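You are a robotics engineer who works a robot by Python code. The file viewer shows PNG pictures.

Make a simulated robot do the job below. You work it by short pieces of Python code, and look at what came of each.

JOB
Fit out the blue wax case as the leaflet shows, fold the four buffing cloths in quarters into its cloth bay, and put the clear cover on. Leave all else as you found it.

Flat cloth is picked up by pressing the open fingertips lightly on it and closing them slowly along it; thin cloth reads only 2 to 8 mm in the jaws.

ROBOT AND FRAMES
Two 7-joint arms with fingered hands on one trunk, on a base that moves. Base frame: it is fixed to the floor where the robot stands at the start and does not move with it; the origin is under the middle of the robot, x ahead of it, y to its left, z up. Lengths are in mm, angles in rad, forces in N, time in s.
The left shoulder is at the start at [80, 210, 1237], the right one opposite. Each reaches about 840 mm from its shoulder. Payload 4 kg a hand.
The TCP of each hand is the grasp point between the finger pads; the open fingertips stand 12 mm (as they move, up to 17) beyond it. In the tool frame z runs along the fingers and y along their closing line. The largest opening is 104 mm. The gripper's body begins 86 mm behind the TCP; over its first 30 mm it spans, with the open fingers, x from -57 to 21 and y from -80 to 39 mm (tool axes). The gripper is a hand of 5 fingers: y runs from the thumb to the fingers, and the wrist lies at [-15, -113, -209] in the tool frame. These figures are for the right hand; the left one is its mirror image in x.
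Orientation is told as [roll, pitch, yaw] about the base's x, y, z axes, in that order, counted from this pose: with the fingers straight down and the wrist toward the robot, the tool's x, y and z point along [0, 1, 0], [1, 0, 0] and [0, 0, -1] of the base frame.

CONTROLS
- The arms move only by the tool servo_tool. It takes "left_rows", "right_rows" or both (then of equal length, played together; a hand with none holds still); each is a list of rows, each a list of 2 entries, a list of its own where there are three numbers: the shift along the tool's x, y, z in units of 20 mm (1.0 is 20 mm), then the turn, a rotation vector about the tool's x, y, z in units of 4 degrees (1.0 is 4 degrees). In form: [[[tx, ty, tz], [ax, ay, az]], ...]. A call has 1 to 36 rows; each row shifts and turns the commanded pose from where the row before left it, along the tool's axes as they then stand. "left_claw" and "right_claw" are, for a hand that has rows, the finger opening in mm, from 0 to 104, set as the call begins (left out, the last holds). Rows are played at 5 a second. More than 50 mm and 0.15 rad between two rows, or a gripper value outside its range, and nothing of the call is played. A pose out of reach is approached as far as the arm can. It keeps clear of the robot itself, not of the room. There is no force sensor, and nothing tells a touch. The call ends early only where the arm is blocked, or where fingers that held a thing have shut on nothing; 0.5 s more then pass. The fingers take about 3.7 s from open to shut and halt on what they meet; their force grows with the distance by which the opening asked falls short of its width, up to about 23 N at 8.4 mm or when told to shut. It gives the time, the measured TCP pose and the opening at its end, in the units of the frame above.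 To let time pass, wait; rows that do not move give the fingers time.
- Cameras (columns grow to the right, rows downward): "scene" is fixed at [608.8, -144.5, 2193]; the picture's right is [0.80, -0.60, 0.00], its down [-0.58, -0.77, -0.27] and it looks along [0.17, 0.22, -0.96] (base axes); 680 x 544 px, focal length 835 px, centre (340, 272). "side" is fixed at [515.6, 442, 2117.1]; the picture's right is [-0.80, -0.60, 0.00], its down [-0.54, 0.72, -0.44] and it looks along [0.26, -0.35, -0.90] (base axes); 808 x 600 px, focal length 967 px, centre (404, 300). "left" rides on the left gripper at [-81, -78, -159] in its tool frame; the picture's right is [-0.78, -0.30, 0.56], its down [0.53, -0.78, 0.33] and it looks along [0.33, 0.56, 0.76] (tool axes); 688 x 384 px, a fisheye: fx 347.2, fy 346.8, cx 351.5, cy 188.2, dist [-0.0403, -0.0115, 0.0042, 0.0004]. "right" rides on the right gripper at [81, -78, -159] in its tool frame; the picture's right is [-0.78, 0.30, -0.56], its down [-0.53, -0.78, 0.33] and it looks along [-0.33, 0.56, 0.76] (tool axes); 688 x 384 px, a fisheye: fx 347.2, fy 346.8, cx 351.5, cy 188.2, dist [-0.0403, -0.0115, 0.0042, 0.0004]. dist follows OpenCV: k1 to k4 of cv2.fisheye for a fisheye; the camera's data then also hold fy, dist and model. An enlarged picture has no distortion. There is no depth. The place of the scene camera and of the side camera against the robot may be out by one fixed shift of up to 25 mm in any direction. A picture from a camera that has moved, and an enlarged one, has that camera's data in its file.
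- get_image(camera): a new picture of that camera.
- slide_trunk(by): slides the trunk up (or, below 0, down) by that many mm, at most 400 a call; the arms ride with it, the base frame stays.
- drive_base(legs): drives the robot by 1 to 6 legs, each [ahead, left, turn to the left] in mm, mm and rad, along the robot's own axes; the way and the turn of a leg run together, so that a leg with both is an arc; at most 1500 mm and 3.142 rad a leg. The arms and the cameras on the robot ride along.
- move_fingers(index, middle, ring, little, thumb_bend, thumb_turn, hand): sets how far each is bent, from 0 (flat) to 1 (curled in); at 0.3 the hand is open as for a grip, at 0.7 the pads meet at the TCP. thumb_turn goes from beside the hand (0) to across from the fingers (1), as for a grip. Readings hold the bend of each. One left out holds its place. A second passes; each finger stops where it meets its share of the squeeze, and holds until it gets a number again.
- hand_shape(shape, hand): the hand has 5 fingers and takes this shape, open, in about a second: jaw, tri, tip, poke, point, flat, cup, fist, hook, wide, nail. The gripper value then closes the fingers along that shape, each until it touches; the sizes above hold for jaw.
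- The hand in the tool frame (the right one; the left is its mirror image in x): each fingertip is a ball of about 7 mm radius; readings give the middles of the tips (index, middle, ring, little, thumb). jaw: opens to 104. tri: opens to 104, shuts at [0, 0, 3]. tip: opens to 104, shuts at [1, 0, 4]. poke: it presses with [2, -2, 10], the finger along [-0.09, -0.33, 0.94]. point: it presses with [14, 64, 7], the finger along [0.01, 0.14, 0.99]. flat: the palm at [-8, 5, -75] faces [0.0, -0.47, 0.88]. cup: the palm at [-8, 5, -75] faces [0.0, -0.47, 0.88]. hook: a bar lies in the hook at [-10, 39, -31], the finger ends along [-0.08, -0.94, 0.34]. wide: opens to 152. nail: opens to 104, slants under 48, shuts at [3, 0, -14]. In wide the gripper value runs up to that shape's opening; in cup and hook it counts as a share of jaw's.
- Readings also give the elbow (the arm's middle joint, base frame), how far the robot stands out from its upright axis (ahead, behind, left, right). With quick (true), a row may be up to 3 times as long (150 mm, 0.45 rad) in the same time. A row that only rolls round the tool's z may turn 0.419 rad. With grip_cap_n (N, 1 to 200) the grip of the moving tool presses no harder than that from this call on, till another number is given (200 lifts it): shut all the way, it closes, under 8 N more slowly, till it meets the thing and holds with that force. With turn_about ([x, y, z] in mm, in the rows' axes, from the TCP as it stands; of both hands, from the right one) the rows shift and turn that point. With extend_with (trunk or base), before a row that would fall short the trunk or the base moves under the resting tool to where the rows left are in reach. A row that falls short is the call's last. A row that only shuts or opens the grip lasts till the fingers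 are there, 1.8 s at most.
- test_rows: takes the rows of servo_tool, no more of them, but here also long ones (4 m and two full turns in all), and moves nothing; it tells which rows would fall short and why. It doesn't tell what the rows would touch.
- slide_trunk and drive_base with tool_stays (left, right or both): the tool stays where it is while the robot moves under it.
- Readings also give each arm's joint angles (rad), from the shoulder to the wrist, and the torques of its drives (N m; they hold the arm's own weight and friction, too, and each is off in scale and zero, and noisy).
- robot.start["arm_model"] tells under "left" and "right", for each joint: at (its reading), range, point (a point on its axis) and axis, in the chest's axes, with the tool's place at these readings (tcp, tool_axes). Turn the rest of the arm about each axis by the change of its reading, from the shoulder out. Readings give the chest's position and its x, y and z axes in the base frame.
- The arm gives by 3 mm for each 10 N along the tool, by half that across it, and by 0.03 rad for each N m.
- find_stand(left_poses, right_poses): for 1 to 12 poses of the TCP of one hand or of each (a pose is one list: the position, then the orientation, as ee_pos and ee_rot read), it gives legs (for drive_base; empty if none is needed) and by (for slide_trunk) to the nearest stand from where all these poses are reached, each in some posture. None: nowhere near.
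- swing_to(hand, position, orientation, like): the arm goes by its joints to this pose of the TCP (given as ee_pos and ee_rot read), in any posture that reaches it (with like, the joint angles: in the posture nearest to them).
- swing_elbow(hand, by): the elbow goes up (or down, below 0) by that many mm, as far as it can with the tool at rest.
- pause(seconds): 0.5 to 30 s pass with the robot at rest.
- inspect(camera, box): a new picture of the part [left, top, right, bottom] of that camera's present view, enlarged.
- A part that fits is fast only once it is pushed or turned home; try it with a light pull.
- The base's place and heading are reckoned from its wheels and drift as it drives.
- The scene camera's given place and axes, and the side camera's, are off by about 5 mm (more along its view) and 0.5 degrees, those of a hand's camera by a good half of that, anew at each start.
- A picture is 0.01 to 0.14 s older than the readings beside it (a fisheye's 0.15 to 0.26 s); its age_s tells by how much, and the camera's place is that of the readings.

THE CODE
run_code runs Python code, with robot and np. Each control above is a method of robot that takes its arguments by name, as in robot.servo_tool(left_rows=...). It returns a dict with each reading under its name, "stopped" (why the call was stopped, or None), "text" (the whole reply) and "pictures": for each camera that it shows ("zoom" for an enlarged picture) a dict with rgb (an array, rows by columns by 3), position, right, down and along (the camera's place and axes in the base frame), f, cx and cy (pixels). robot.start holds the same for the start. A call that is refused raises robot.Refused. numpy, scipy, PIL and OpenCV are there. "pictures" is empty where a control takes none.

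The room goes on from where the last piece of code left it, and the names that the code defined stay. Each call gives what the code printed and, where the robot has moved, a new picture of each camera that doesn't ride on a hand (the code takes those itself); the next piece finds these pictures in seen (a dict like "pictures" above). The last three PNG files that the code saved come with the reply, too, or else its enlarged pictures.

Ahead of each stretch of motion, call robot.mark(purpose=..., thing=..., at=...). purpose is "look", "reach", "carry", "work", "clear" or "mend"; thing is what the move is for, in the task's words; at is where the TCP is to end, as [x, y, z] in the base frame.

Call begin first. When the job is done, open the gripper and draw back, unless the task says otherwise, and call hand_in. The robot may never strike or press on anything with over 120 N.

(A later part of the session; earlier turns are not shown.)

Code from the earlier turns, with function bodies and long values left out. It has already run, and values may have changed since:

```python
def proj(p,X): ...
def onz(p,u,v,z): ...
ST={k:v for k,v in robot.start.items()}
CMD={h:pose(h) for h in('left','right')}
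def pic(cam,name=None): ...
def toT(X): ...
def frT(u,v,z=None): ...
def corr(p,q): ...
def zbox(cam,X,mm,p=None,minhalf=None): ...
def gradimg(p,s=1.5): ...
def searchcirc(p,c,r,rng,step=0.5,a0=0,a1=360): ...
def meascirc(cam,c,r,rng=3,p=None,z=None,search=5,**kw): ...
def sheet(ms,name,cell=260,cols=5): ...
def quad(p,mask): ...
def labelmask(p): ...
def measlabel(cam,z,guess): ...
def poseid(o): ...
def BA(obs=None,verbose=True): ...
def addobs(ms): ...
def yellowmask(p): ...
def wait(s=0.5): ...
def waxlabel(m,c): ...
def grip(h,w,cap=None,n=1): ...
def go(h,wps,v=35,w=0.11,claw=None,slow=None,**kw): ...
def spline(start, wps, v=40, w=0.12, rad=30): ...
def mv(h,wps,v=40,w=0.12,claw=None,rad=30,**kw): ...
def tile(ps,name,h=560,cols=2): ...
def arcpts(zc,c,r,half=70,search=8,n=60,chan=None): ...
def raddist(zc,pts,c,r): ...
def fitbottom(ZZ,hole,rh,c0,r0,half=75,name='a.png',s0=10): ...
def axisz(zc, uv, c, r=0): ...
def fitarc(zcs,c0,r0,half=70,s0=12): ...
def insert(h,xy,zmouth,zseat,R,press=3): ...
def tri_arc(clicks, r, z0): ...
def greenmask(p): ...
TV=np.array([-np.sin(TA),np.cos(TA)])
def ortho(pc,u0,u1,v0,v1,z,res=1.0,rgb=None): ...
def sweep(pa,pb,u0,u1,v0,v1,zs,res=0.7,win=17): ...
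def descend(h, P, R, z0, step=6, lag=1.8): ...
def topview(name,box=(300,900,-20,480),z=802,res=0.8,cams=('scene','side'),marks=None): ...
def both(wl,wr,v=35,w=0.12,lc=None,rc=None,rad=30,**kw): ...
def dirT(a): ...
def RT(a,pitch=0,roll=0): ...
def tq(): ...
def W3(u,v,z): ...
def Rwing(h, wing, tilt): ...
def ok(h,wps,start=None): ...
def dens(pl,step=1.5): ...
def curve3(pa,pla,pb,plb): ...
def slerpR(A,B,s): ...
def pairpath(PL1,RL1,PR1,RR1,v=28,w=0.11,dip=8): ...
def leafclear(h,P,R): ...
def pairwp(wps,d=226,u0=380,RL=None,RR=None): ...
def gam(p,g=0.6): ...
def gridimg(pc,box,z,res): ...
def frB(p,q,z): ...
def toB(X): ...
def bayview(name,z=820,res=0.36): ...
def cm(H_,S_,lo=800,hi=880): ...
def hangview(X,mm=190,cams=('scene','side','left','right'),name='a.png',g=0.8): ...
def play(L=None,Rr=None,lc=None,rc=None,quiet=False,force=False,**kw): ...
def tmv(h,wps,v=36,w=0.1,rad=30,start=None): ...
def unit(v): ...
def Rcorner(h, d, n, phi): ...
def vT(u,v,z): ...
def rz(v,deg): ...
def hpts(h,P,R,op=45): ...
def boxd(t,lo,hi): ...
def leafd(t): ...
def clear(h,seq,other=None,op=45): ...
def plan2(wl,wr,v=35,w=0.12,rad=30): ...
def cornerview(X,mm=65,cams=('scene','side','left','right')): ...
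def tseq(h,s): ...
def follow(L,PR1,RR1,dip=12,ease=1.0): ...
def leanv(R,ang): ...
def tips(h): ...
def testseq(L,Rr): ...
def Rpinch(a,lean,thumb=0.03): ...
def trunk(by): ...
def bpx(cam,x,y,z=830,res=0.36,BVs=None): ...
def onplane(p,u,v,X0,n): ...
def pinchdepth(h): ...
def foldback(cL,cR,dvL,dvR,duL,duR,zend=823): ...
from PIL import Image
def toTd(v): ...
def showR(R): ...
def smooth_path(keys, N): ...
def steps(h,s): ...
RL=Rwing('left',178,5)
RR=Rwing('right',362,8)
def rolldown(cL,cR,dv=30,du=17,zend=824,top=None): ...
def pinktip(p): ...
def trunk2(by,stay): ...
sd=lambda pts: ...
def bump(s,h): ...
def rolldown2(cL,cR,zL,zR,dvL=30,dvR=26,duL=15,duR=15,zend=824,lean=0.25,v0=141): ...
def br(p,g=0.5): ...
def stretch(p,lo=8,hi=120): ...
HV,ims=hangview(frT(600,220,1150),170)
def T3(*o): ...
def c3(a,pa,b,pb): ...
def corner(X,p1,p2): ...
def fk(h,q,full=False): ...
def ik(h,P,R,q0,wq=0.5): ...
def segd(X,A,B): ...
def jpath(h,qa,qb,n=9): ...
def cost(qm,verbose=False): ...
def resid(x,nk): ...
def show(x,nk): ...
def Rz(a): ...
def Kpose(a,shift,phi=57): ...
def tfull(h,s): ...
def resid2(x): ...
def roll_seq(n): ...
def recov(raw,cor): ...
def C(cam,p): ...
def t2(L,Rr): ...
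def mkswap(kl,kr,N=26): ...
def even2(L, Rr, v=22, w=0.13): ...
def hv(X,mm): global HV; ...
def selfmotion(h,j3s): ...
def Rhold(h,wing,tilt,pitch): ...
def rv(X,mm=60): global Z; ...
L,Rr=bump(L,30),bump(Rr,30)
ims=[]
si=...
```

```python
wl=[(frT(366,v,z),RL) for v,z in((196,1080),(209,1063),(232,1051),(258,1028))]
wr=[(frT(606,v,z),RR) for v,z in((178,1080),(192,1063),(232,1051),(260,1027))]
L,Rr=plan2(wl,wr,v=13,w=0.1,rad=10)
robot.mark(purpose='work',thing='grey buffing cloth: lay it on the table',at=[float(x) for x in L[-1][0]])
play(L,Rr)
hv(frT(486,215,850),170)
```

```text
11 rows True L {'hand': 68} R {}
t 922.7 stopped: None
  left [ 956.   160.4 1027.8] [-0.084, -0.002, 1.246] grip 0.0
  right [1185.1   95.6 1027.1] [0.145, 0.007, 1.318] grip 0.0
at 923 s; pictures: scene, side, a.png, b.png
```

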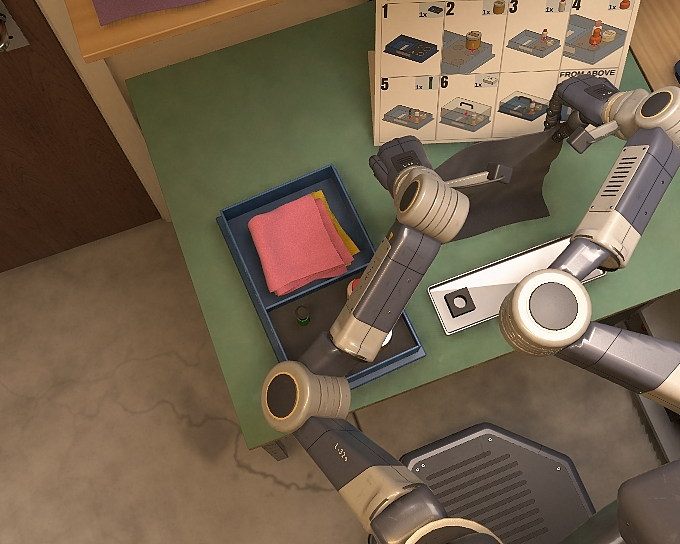

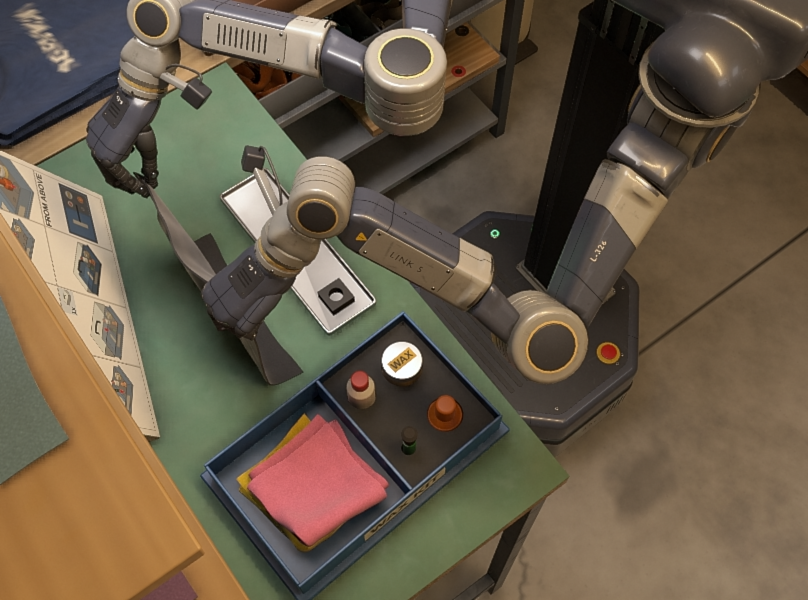

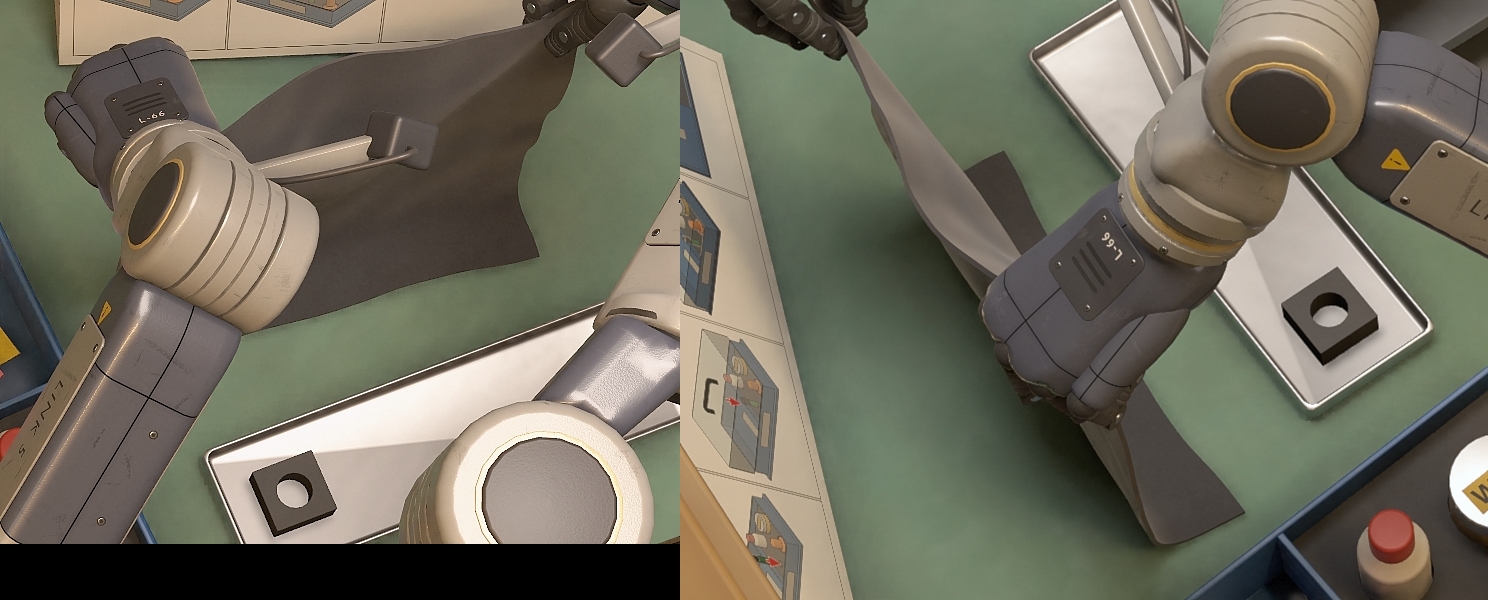

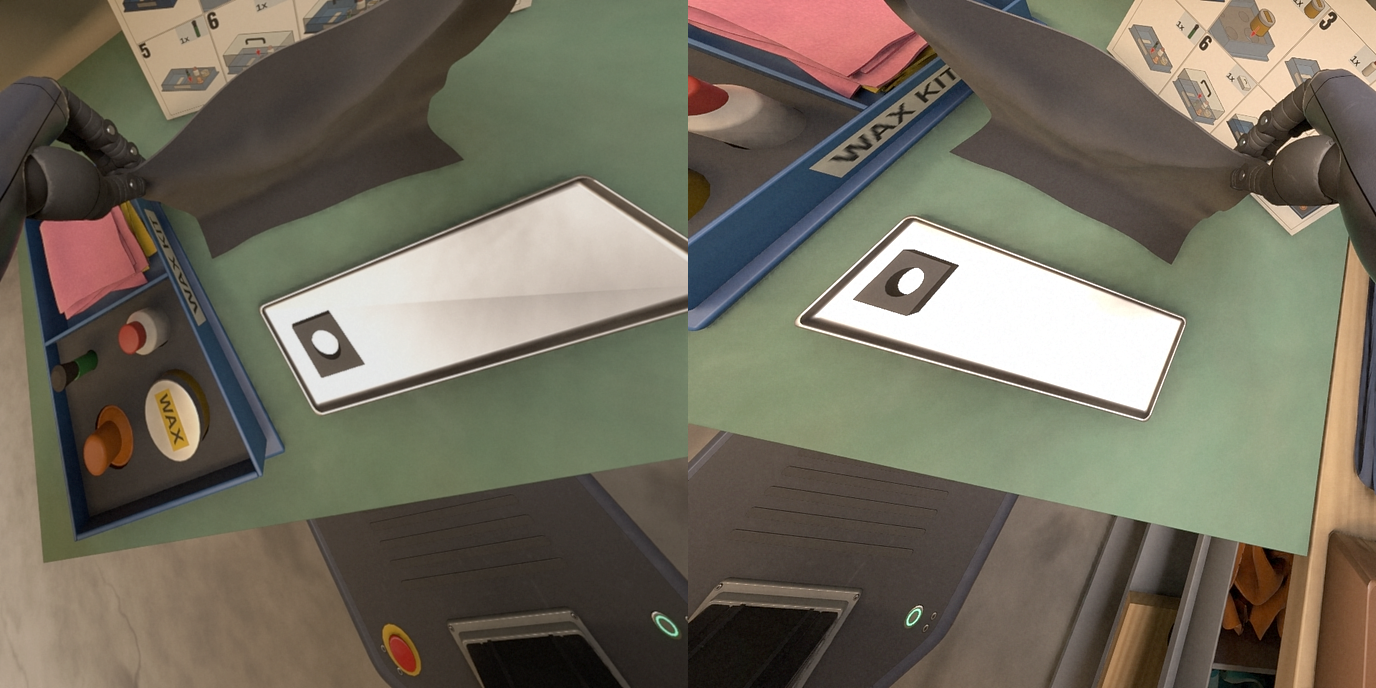

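```python
sc,si,le,ri=[HV[k] for k in('scene','side','left','right')]
cLx=T3((si,564,513),(le,212,258),(ri,262,152)); cRx=T3((sc,539,256),(si,325,151),(le,463,160),(ri,484,264))
print(toT(onz(sc,59,65,804)),toT(onz(sc,385,58,804)),toT(onz(si,0,385,804)),toT(onz(si,165,595,804)))
```

```text
[345.4 207.3 802.7] [0.1 0.3 0.3]
[624.2 194.7 802.6] [0.2 0.8 0.6 1.2]
[381.68 424.1  804.  ] [584.83 355.52 804.  ] [600.6  423.72 804.  ] [433.94 410.71 804.  ]
at 923 s; pictures: none, as the robot has not moved
```

```python
cL,cR=(345.4,207.3),(624.2,194.7)
L,Rr=plan2([(frT(366,cL[1]+140,929),RL)],[(frT(606,cR[1]+139,927),RR)],v=16,w=0.1,rad=10)
robot.mark(purpose='work',thing='grey buffing cloth: first fold',at=[float(x) for x in frT(cL[0]+17,cL[1]+33,824)])
play(L,Rr)
hv(frT(486,270,830),170)
```

```text
10 rows True L {'table': 113, 'case': 83, 'leaf': 92, 'hand': 68} R {'table': 110, 'leaf': 37}
t 929.3 stopped: None
  left [982.1 246.2 929. ] [-0.084, 0.0, 1.246] grip 0.0
  right [1206.3  165.8  926.5] [0.143, 0.007, 1.319] grip 0.0
at 930 s; pictures: scene, side, a.png, b.png
```

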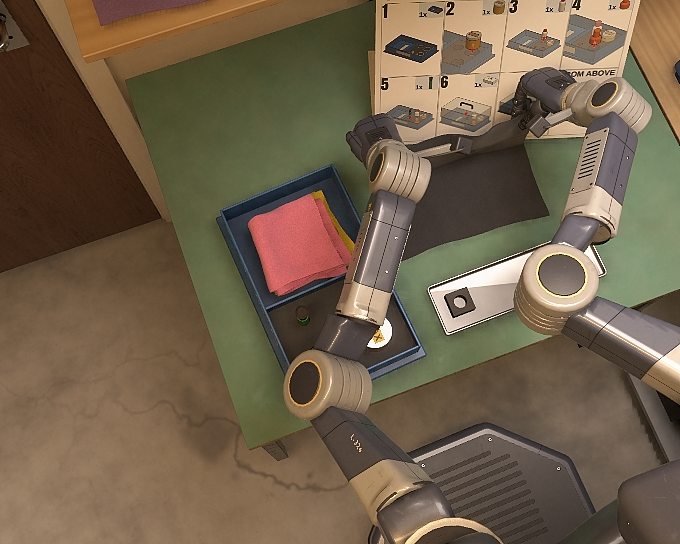

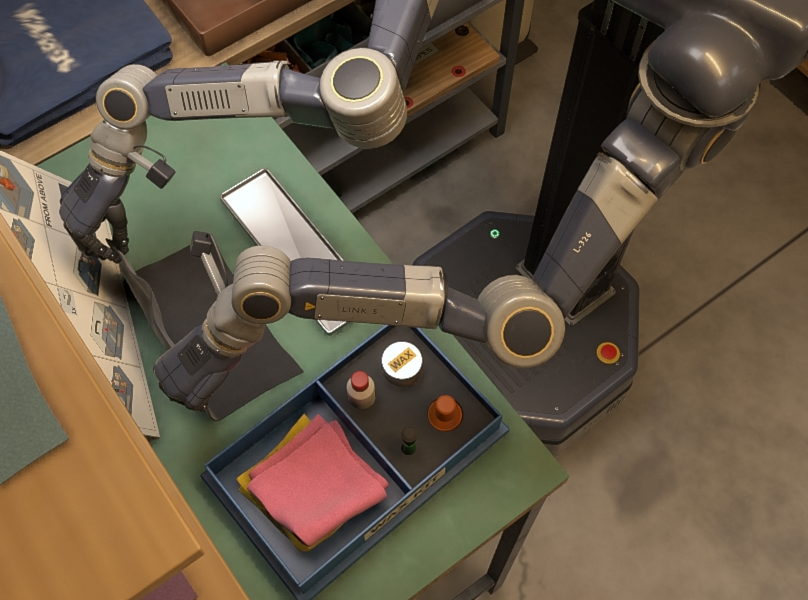

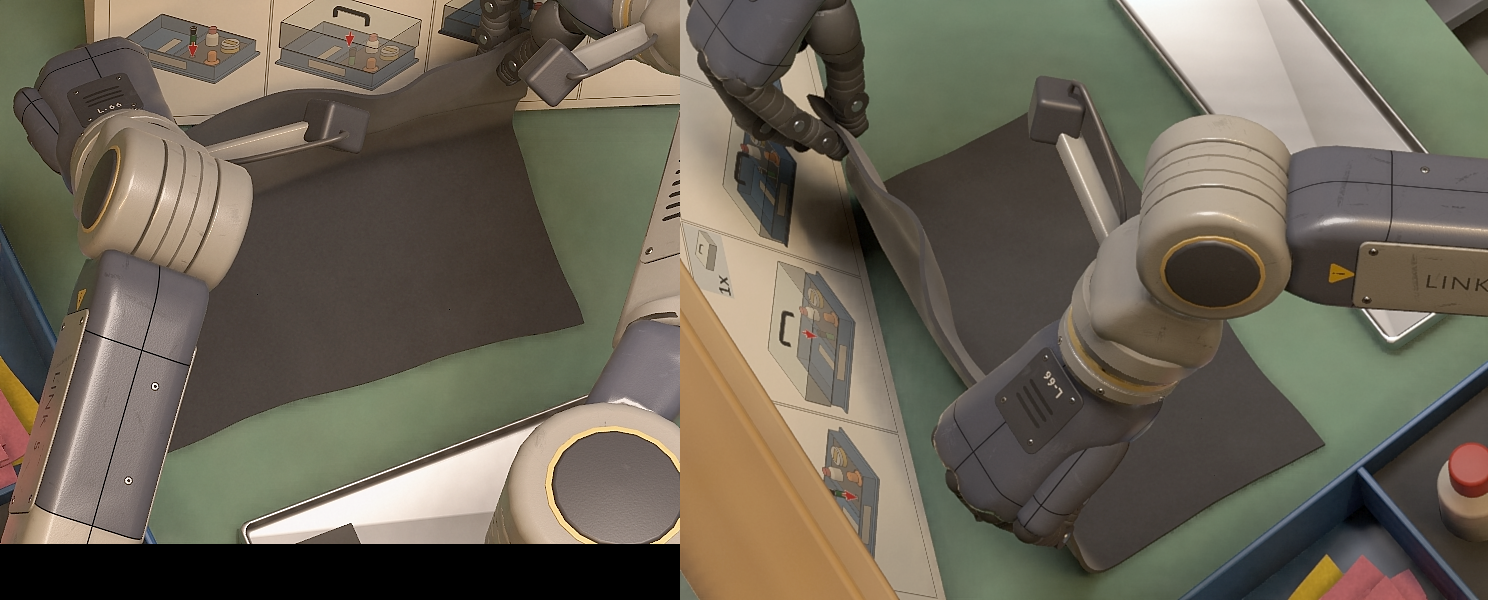

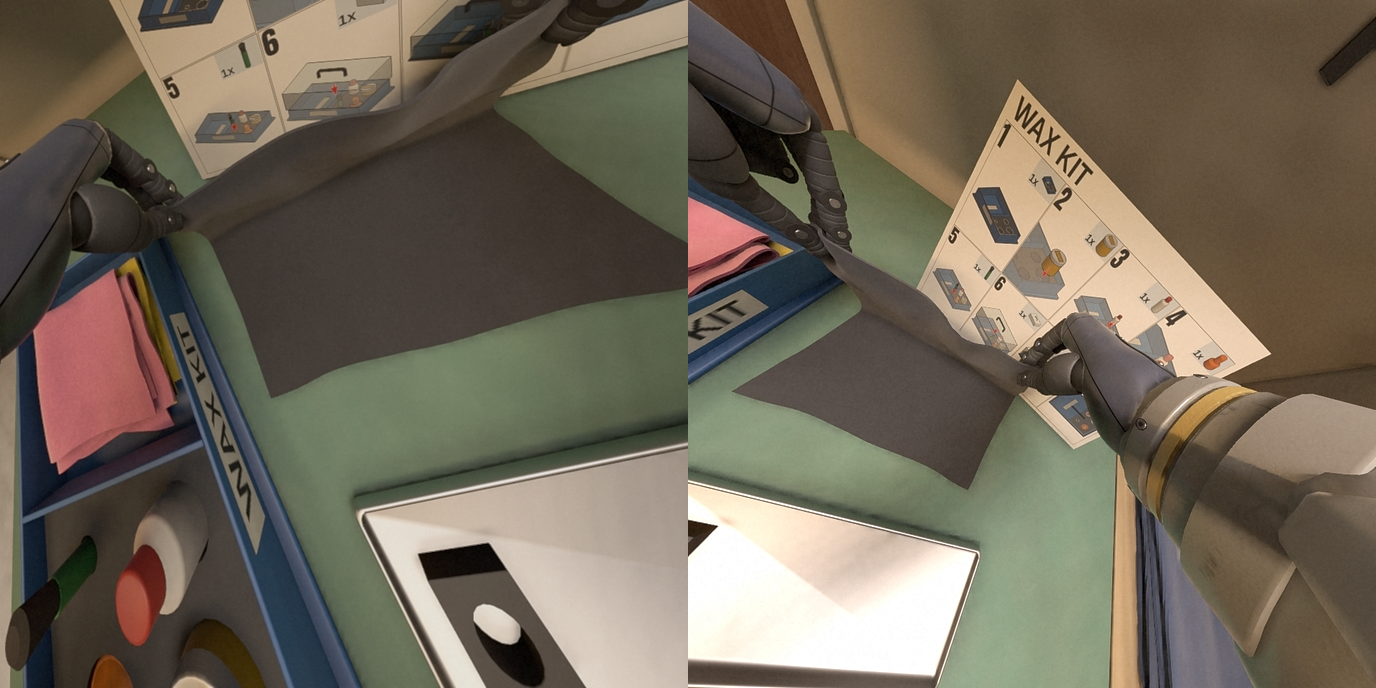

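```python
sc,si,le,ri=[HV[k] for k in('scene','side','left','right')]
cLx=T3((si,645,444),(le,272,397),(ri,45,392)); cRx=T3((sc,583,323),(ri,280,489))
cL,cR=toT(cLx)[:2],toT(cRx)[:2]
L,Rr=rolldown2(cL,cR,929,927,dvL=33,dvR=35,duL=18,duR=17,lean=0.2,v0=140)
robot.mark(purpose='work',thing='grey buffing cloth: first fold',at=[float(x) for x in L[-1][0]])
play(L,Rr)
hv(frT(486,260,820),170)
```

```text
[346.3 206.  803. ] [0.2 0.6 0.6]
[624.4 196.4 800.5] [0. 0.]
12 rows True L {'table': 4, 'tray': 35, 'case': 18, 'parts': 6, 'leaf': 94, 'hand': 69} R {'table': 4, 'tray': 27, 'leaf': 38}
t 936.3 stopped: None
  left [949.4 141.6 823.5] [-0.082, -0.194, 1.246] grip 0.0
  right [1178.1   66.8  823.6] [0.131, -0.192, 1.318] grip 0.0
at 937 s; pictures: scene, side, a.png, b.png
```

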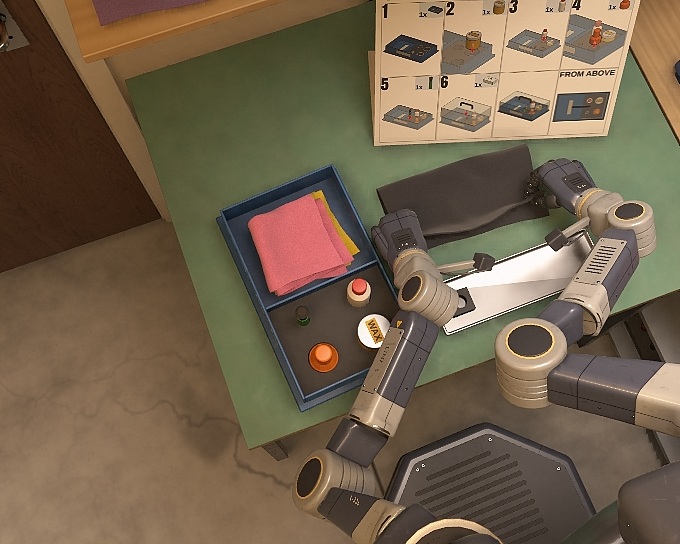

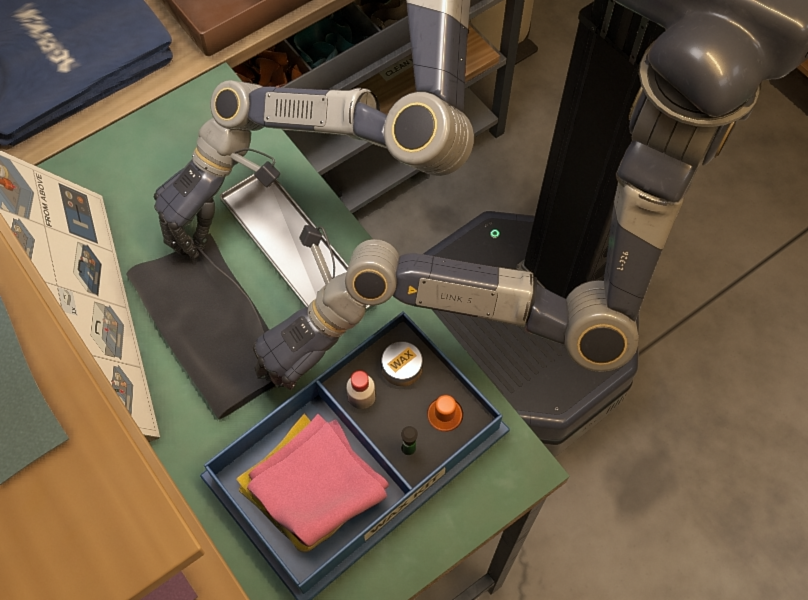

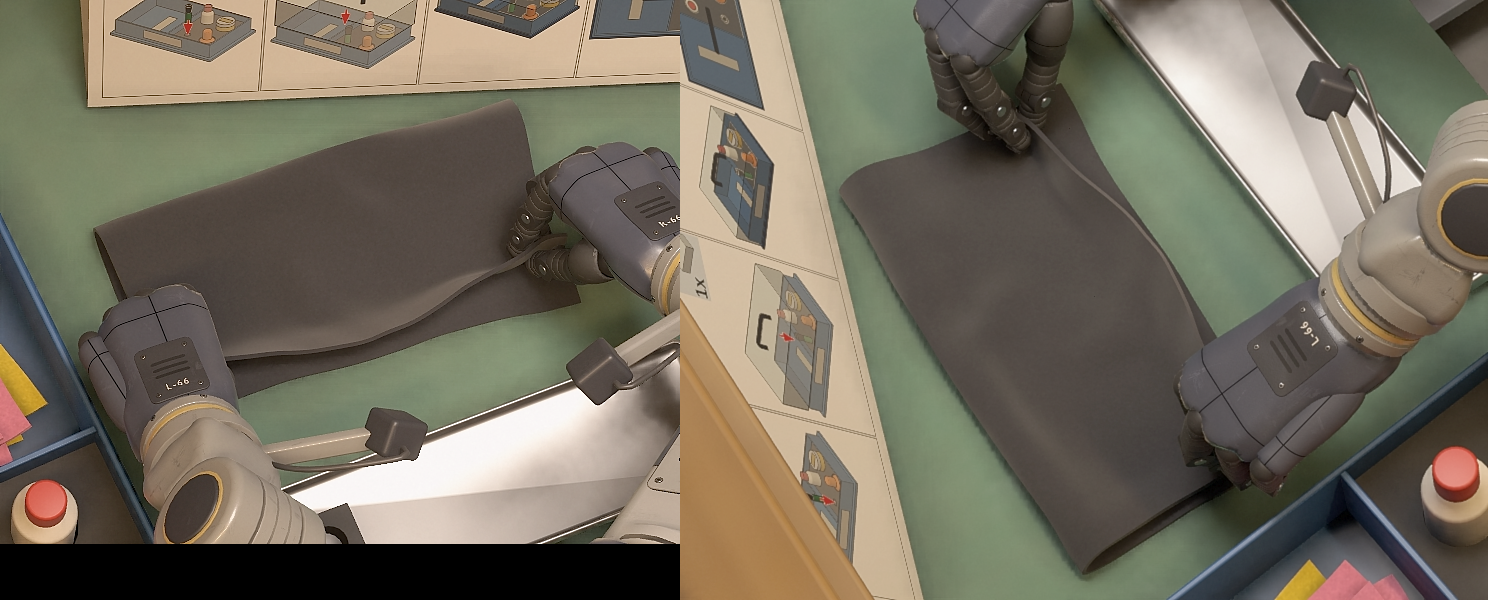

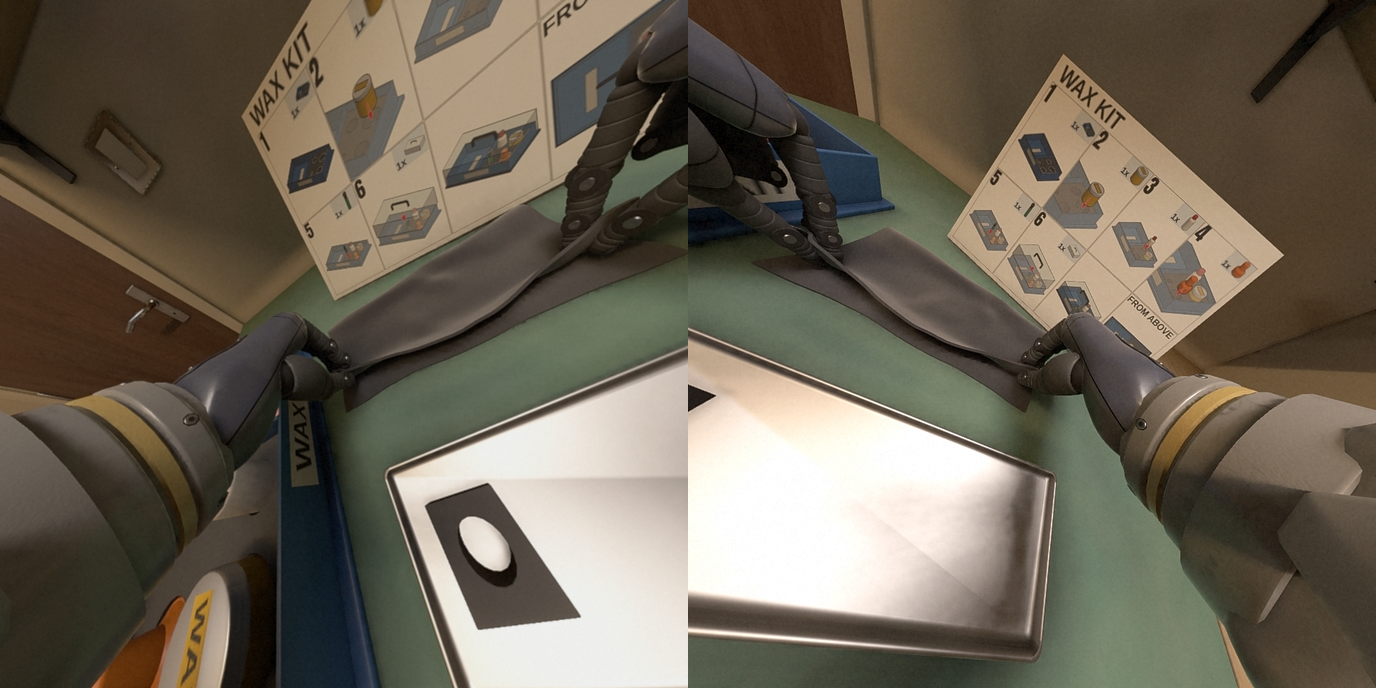

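```python
sc,si=HV['scene'],HV['side']
print(toT(onz(sc,95,232,812)),toT(onz(sc,515,101,812)),toT(onz(si,405,572,811)),toT(onz(si,160,188,811)))
robot.mark(purpose='clear',thing='grey buffing cloth',at=[float(x) for x in CMD['left'][0]])
play([CMD['left']]*2,[CMD['right']]*2,lc=30,rc=30)
hv(frT(486,260,820),170)
```

```text
[354.15 339.92 812.  ] [636.82 331.79 812.  ] [353.81 341.97 811.  ] [634.67 334.47 811.  ]
t 938.1 stopped: None
  left [949.5 141.8 823.7] [-0.082, -0.194, 1.246] grip 31.3
  right [1178.4   66.5  824. ] [0.133, -0.192, 1.318] grip 31.0
at 938 s; pictures: scene, side, a.png, b.png
```

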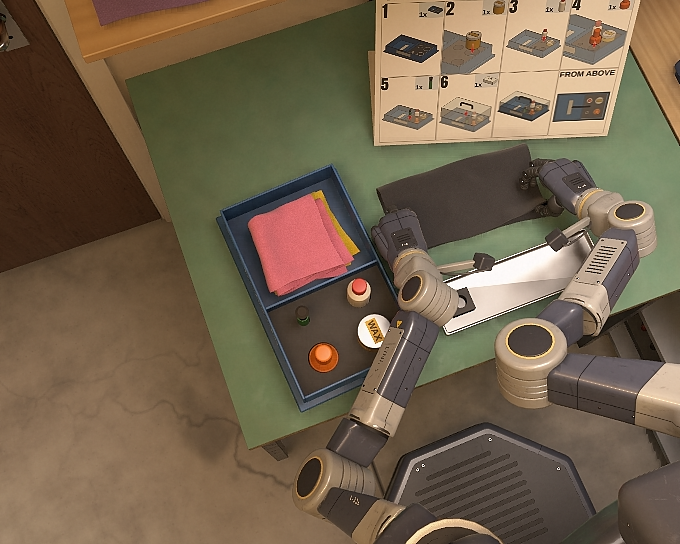

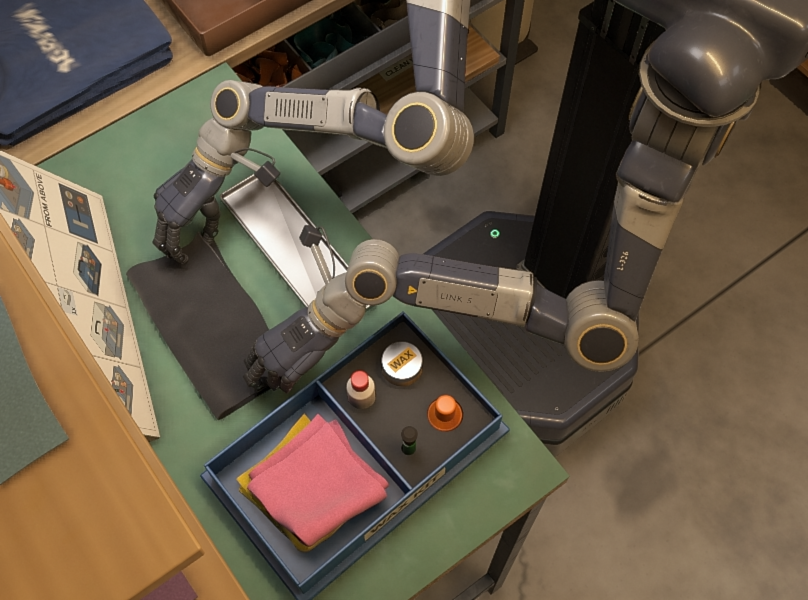

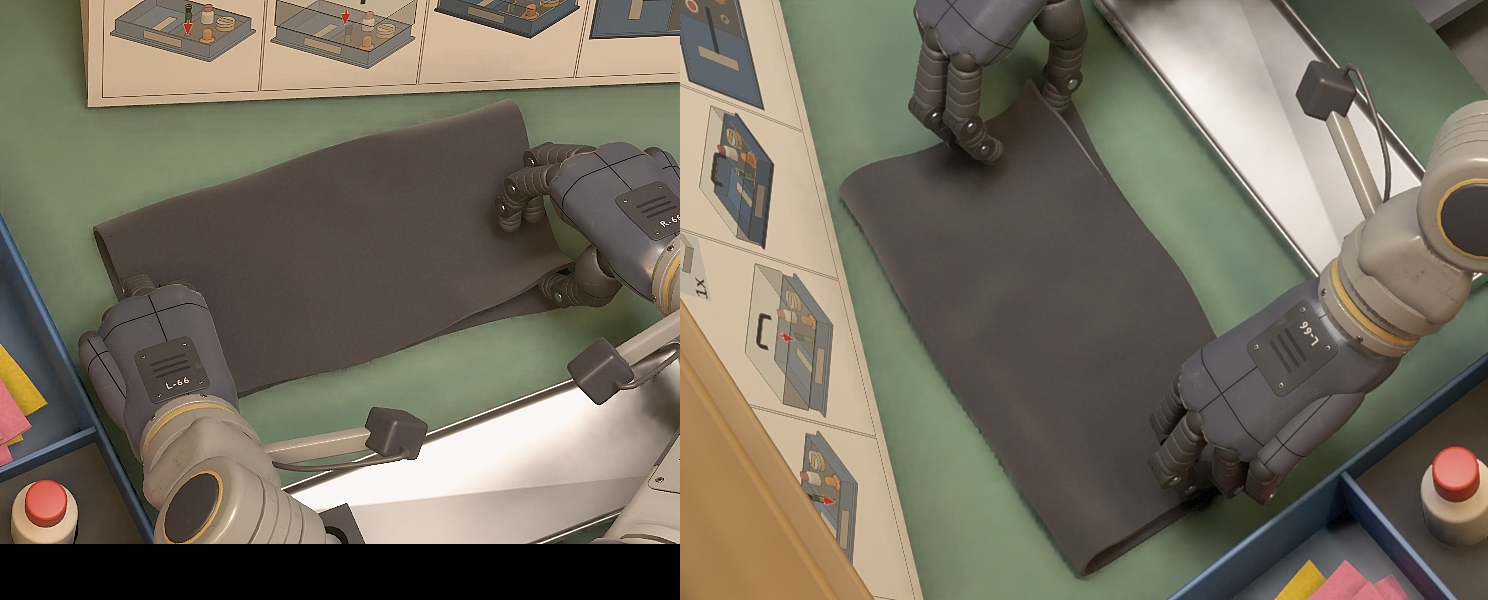

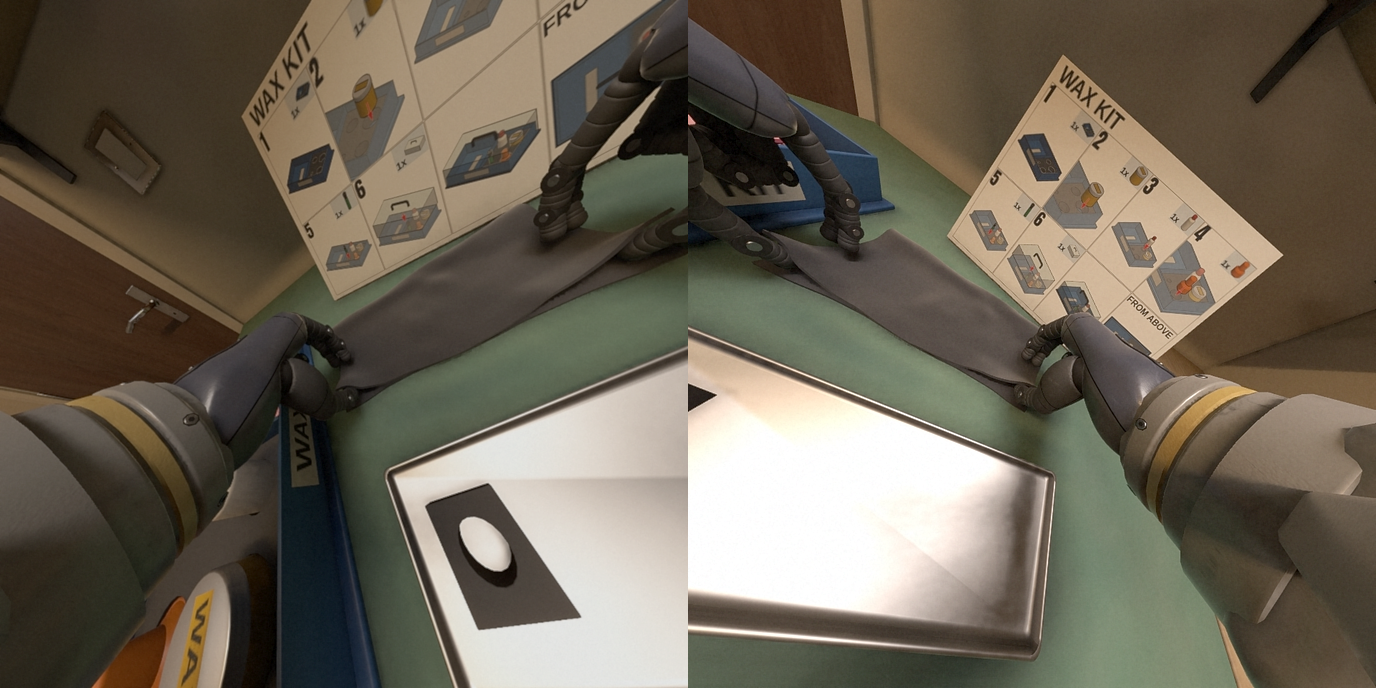

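```python
(PL_,RL_),(PR_,RR_)=CMD['left'],CMD['right']
wl=[(PL_+W3(0,-17,2),RL_),(PL_+W3(2,-21,22),RL_),(PL_+W3(20,-15,55),RL_)]
wr=[(PR_+W3(6,-17,2),RR_),(PR_+W3(14,-21,22),RR_),(PR_+W3(50,-18,65),RR_)]
L,Rr=plan2(wl,wr,v=12,w=0.1,rad=8)
robot.mark(purpose='clear',thing='grey buffing cloth',at=[float(x) for x in L[-1][0]])
play(L,Rr)
TV=None if False else TV
tv=topview('a.png',box=(320,680,160,380),z=809,res=0.5)
```

```text
9 rows True L {'table': 4, 'tray': 25, 'case': 19, 'parts': 6, 'hand': 73} R {'table': 4, 'tray': 17, 'leaf': 83}
t 940.3 stopped: None
  left [964.6 122.1 879.1] [-0.08, -0.194, 1.246] grip 31.3
  right [1221.6   35.5  889.4] [0.133, -0.192, 1.318] grip 31.0
at 940 s; pictures: scene, side, a.png
```

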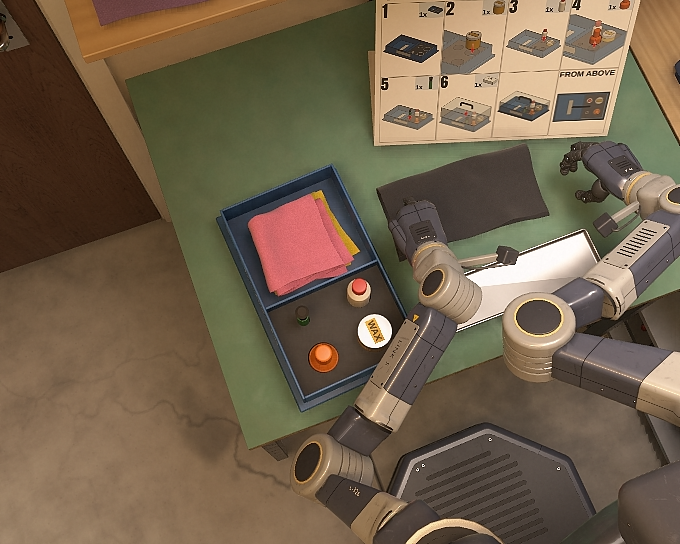

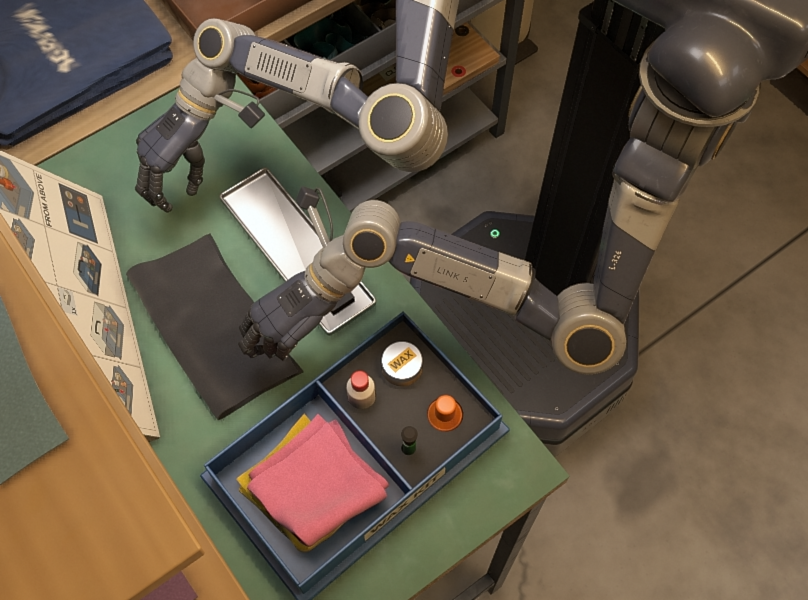

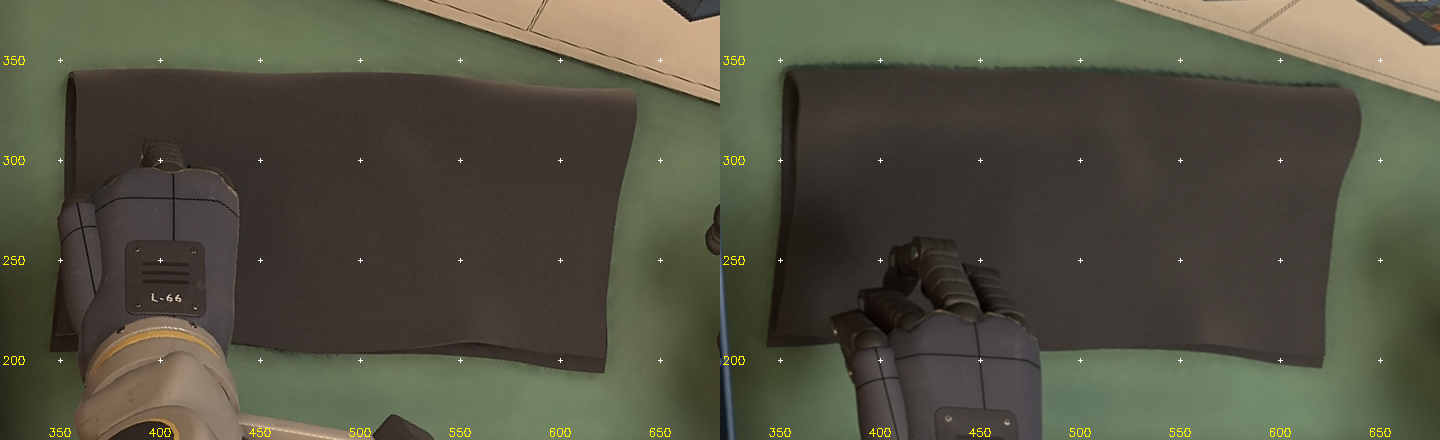

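```python
import linecache
Rp=Rpinch(-2.5,0.5); PC=frT(503.2,271.5,813.4)
L,Rr=plan2([(frT(440,240,925),slerpR(CMD['left'][1],Rp,0.45)),(frT(503.2,271.5,950),Rp)],[(frT(770,100,1010),RT(62,-0.2)),(frT(915,-150,1075),RT(20,-0.1)),(frT(975,-435,1080),RT(-15))],v=36,w=0.12,rad=50)
print(t2(L,Rr))
for dz in(0,40,60,80,100): print(dz,tseq('left',[(frT(503.2,271.5,950),Rp),(PC+[0,0,dz],Rp)]))
print(ST['left_joint angles'],ST['right_joint angles'],ST['trunk travel left (down, up)'])
```

```text
23 rows True L {'table': 61, 'tray': 58, 'case': 72, 'parts': 63, 'hand': 107} R {'table': 80, 'tray': 61, 'leaf': 119}
['every row is in reach']
0 row 2 (row 2: joint 4 at its end (1 is at the shoulder); short by 35.0 mm and 0.0 rad; the last pose is in reach with the 
40 ok
60 ok
80 ok
100 ok
[0.318, 0.649, -1.189, 1.573, 0.005, -1.203, 0.944] [-0.63, 1.189, 1.84, 1.756, -0.272, -1.3, -1.393] [-596.0, 244.0]
at 940 s; pictures: scene, side
```

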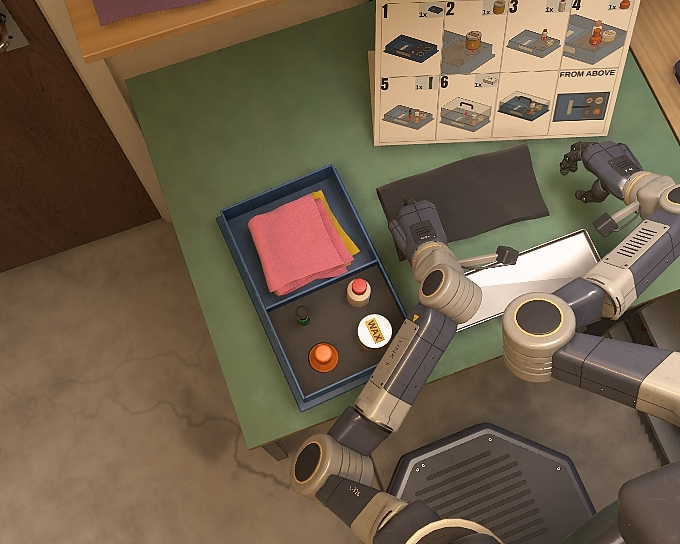

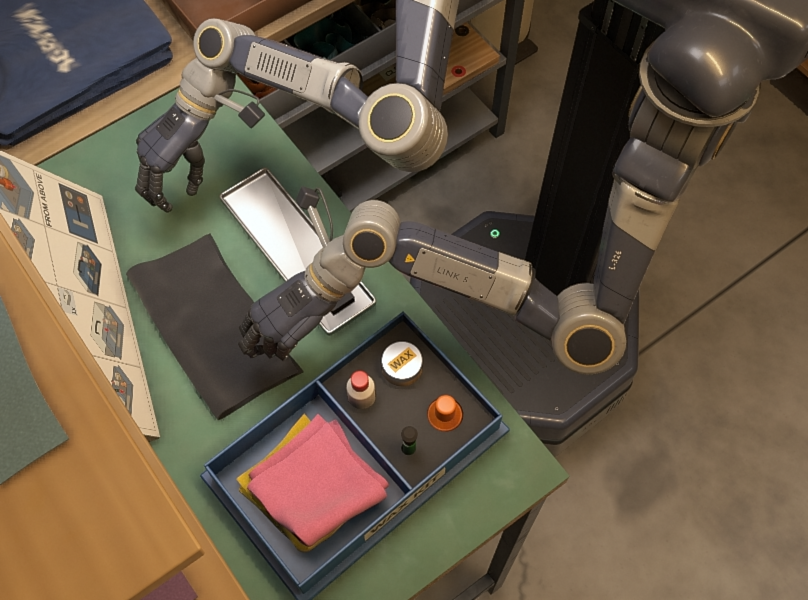

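```python
L,Rr=plan2([(frT(440,240,905),slerpR(CMD['left'][1],Rp,0.45)),(frT(503.2,271.5,905),Rp)],[(frT(770,100,1000),RT(62,-0.2)),(frT(915,-150,1055),RT(20,-0.1)),(frT(975,-435,1055),RT(-15))],v=36,w=0.12,rad=50)
robot.mark(purpose="reach",thing="grey buffing cloth, middle of the strip; right hand toward the green cloth",at=[float(x) for x in PC])
play(L,Rr,lc=66,rc=36)
trunk(-55)
print(toT(ST['left_elbow']),toT(ST['right_elbow']),ST['left_joint angles'],ST['right_joint angles'])
G1=C('right',zbox('right',frT(1005,-507,820),110)); G1b=pic('right')
Image.fromarray(stretch(G1)).save('a.png'); Image.fromarray(G1b['rgb']).save('b.png')
mv('left',[(frT(503.2,271.5,824),Rp),(PC,Rp)],v=9,rad=3)
tips('left')
tv=topview('c.png',box=(320,680,160,380),z=809,res=0.5)
```

```text
23 rows True L {'table': 60, 'tray': 57, 'case': 72, 'parts': 62, 'leaf': 116, 'hand': 107} R {'table': 79, 'tray': 60, 'leaf': 119}
t 946.0 stopped: None
  left [1091.9  134.4  904.5] [0.007, -0.028, -0.332] grip 65.2
  right [1343.4 -675.4 1057.7] [-0.002, 0.0, -0.545] grip 35.8
trunk None [825.7, -410.3, 1166.3] [array([ 0.2, -0.1,  0.6]), array([0.1, 1.8, 3. ])]
[ 232.65   28.82 1076.  ] [ 885.21 -123.24 1180.  ] [-0.239, 1.3, -1.011, 0.309, 1.609, -1.222, -1.295] [1.26, 1.625, 1.426, 1.922, -1.044, -1.525, -1.312]
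t 948.7 stopped: None
  left [1092.3  134.1  815.4] [0.007, -0.03, -0.332] grip 65.3
left [503.98 271.46 815.4 ] cmd z 813.4 grip 65.3 [[543.7, 261.6, 812.3], [544.3, 279.0, 812.2], [462.8, 273.3, 811.2]]
at 949 s; pictures: scene, side, a.png, b.png, c.png
```

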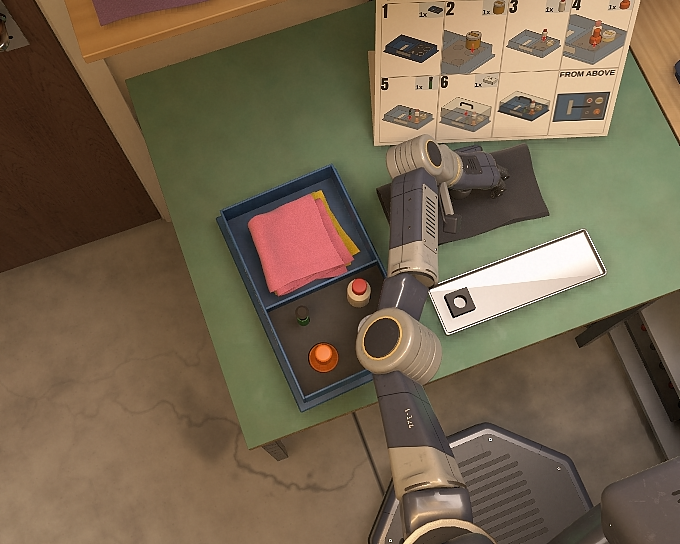

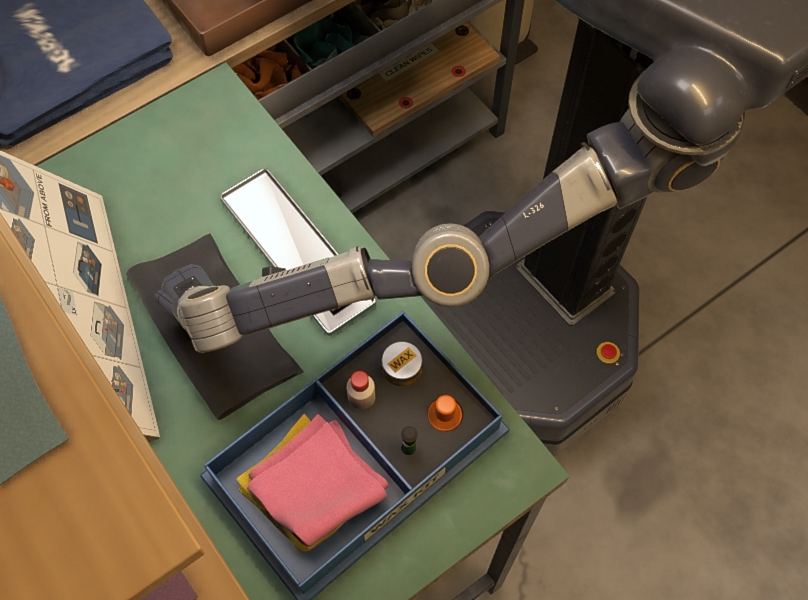

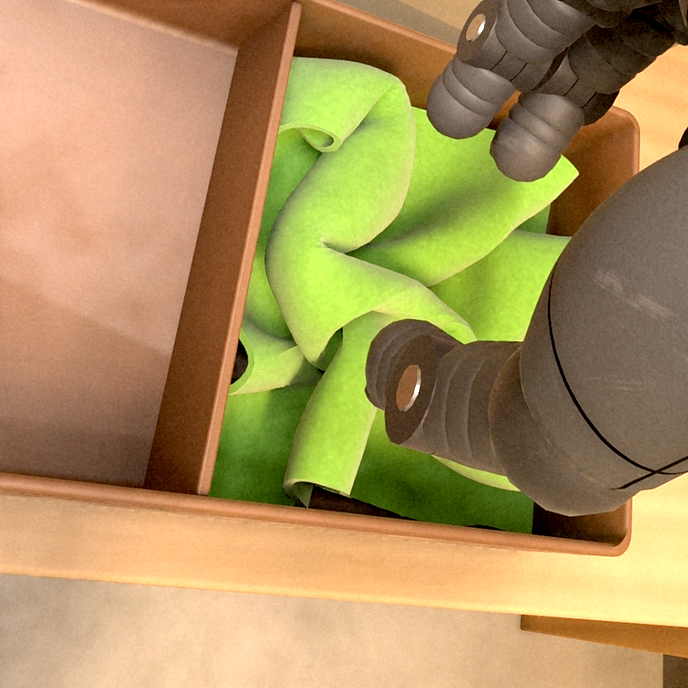

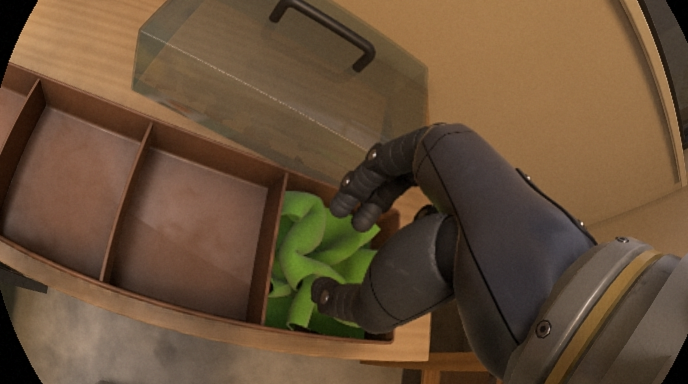

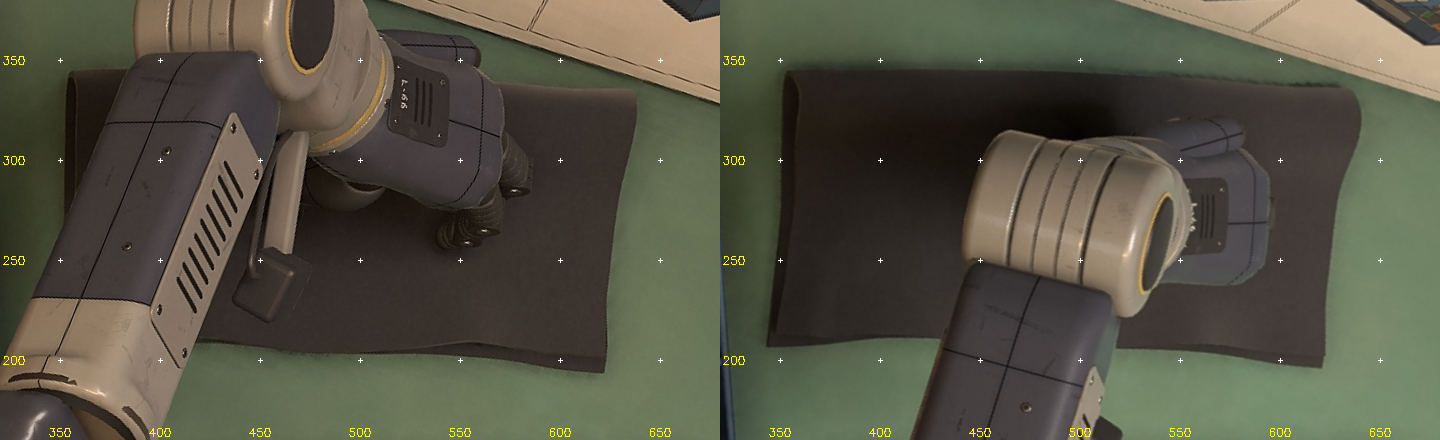

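```python
CV1=C('right',G1b); CV1z=C('right',zbox('right',frT(1200,-430,890),230))
robot.mark(purpose="work",thing="grey buffing cloth, pinch its middle",at=[float(x) for x in PC])
grip('left',30,23,n=1); tips('left')
tv=topview('c.png',box=(320,680,160,380),z=809,res=0.5)
pl=zbox('left',PC,70); Image.fromarray(stretch(pl,5,150)).save('a.png')
```

```text
t 950.0 None grip 21.4 [[-7.8, 13.8, 2.2], [8.8, 12.8, 1.7], [24.9, -7.3, -61.4], [36.5, -6.0, -66.3], [-1.7, -5.7, -1.2]]
left [504.31 271.77 813.7 ] cmd z 813.4 grip 21.4 [[517.8, 263.4, 811.9], [517.5, 280.0, 812.4], [498.5, 270.3, 814.7]]
at 950 s; pictures: scene, side, c.png, a.png
```

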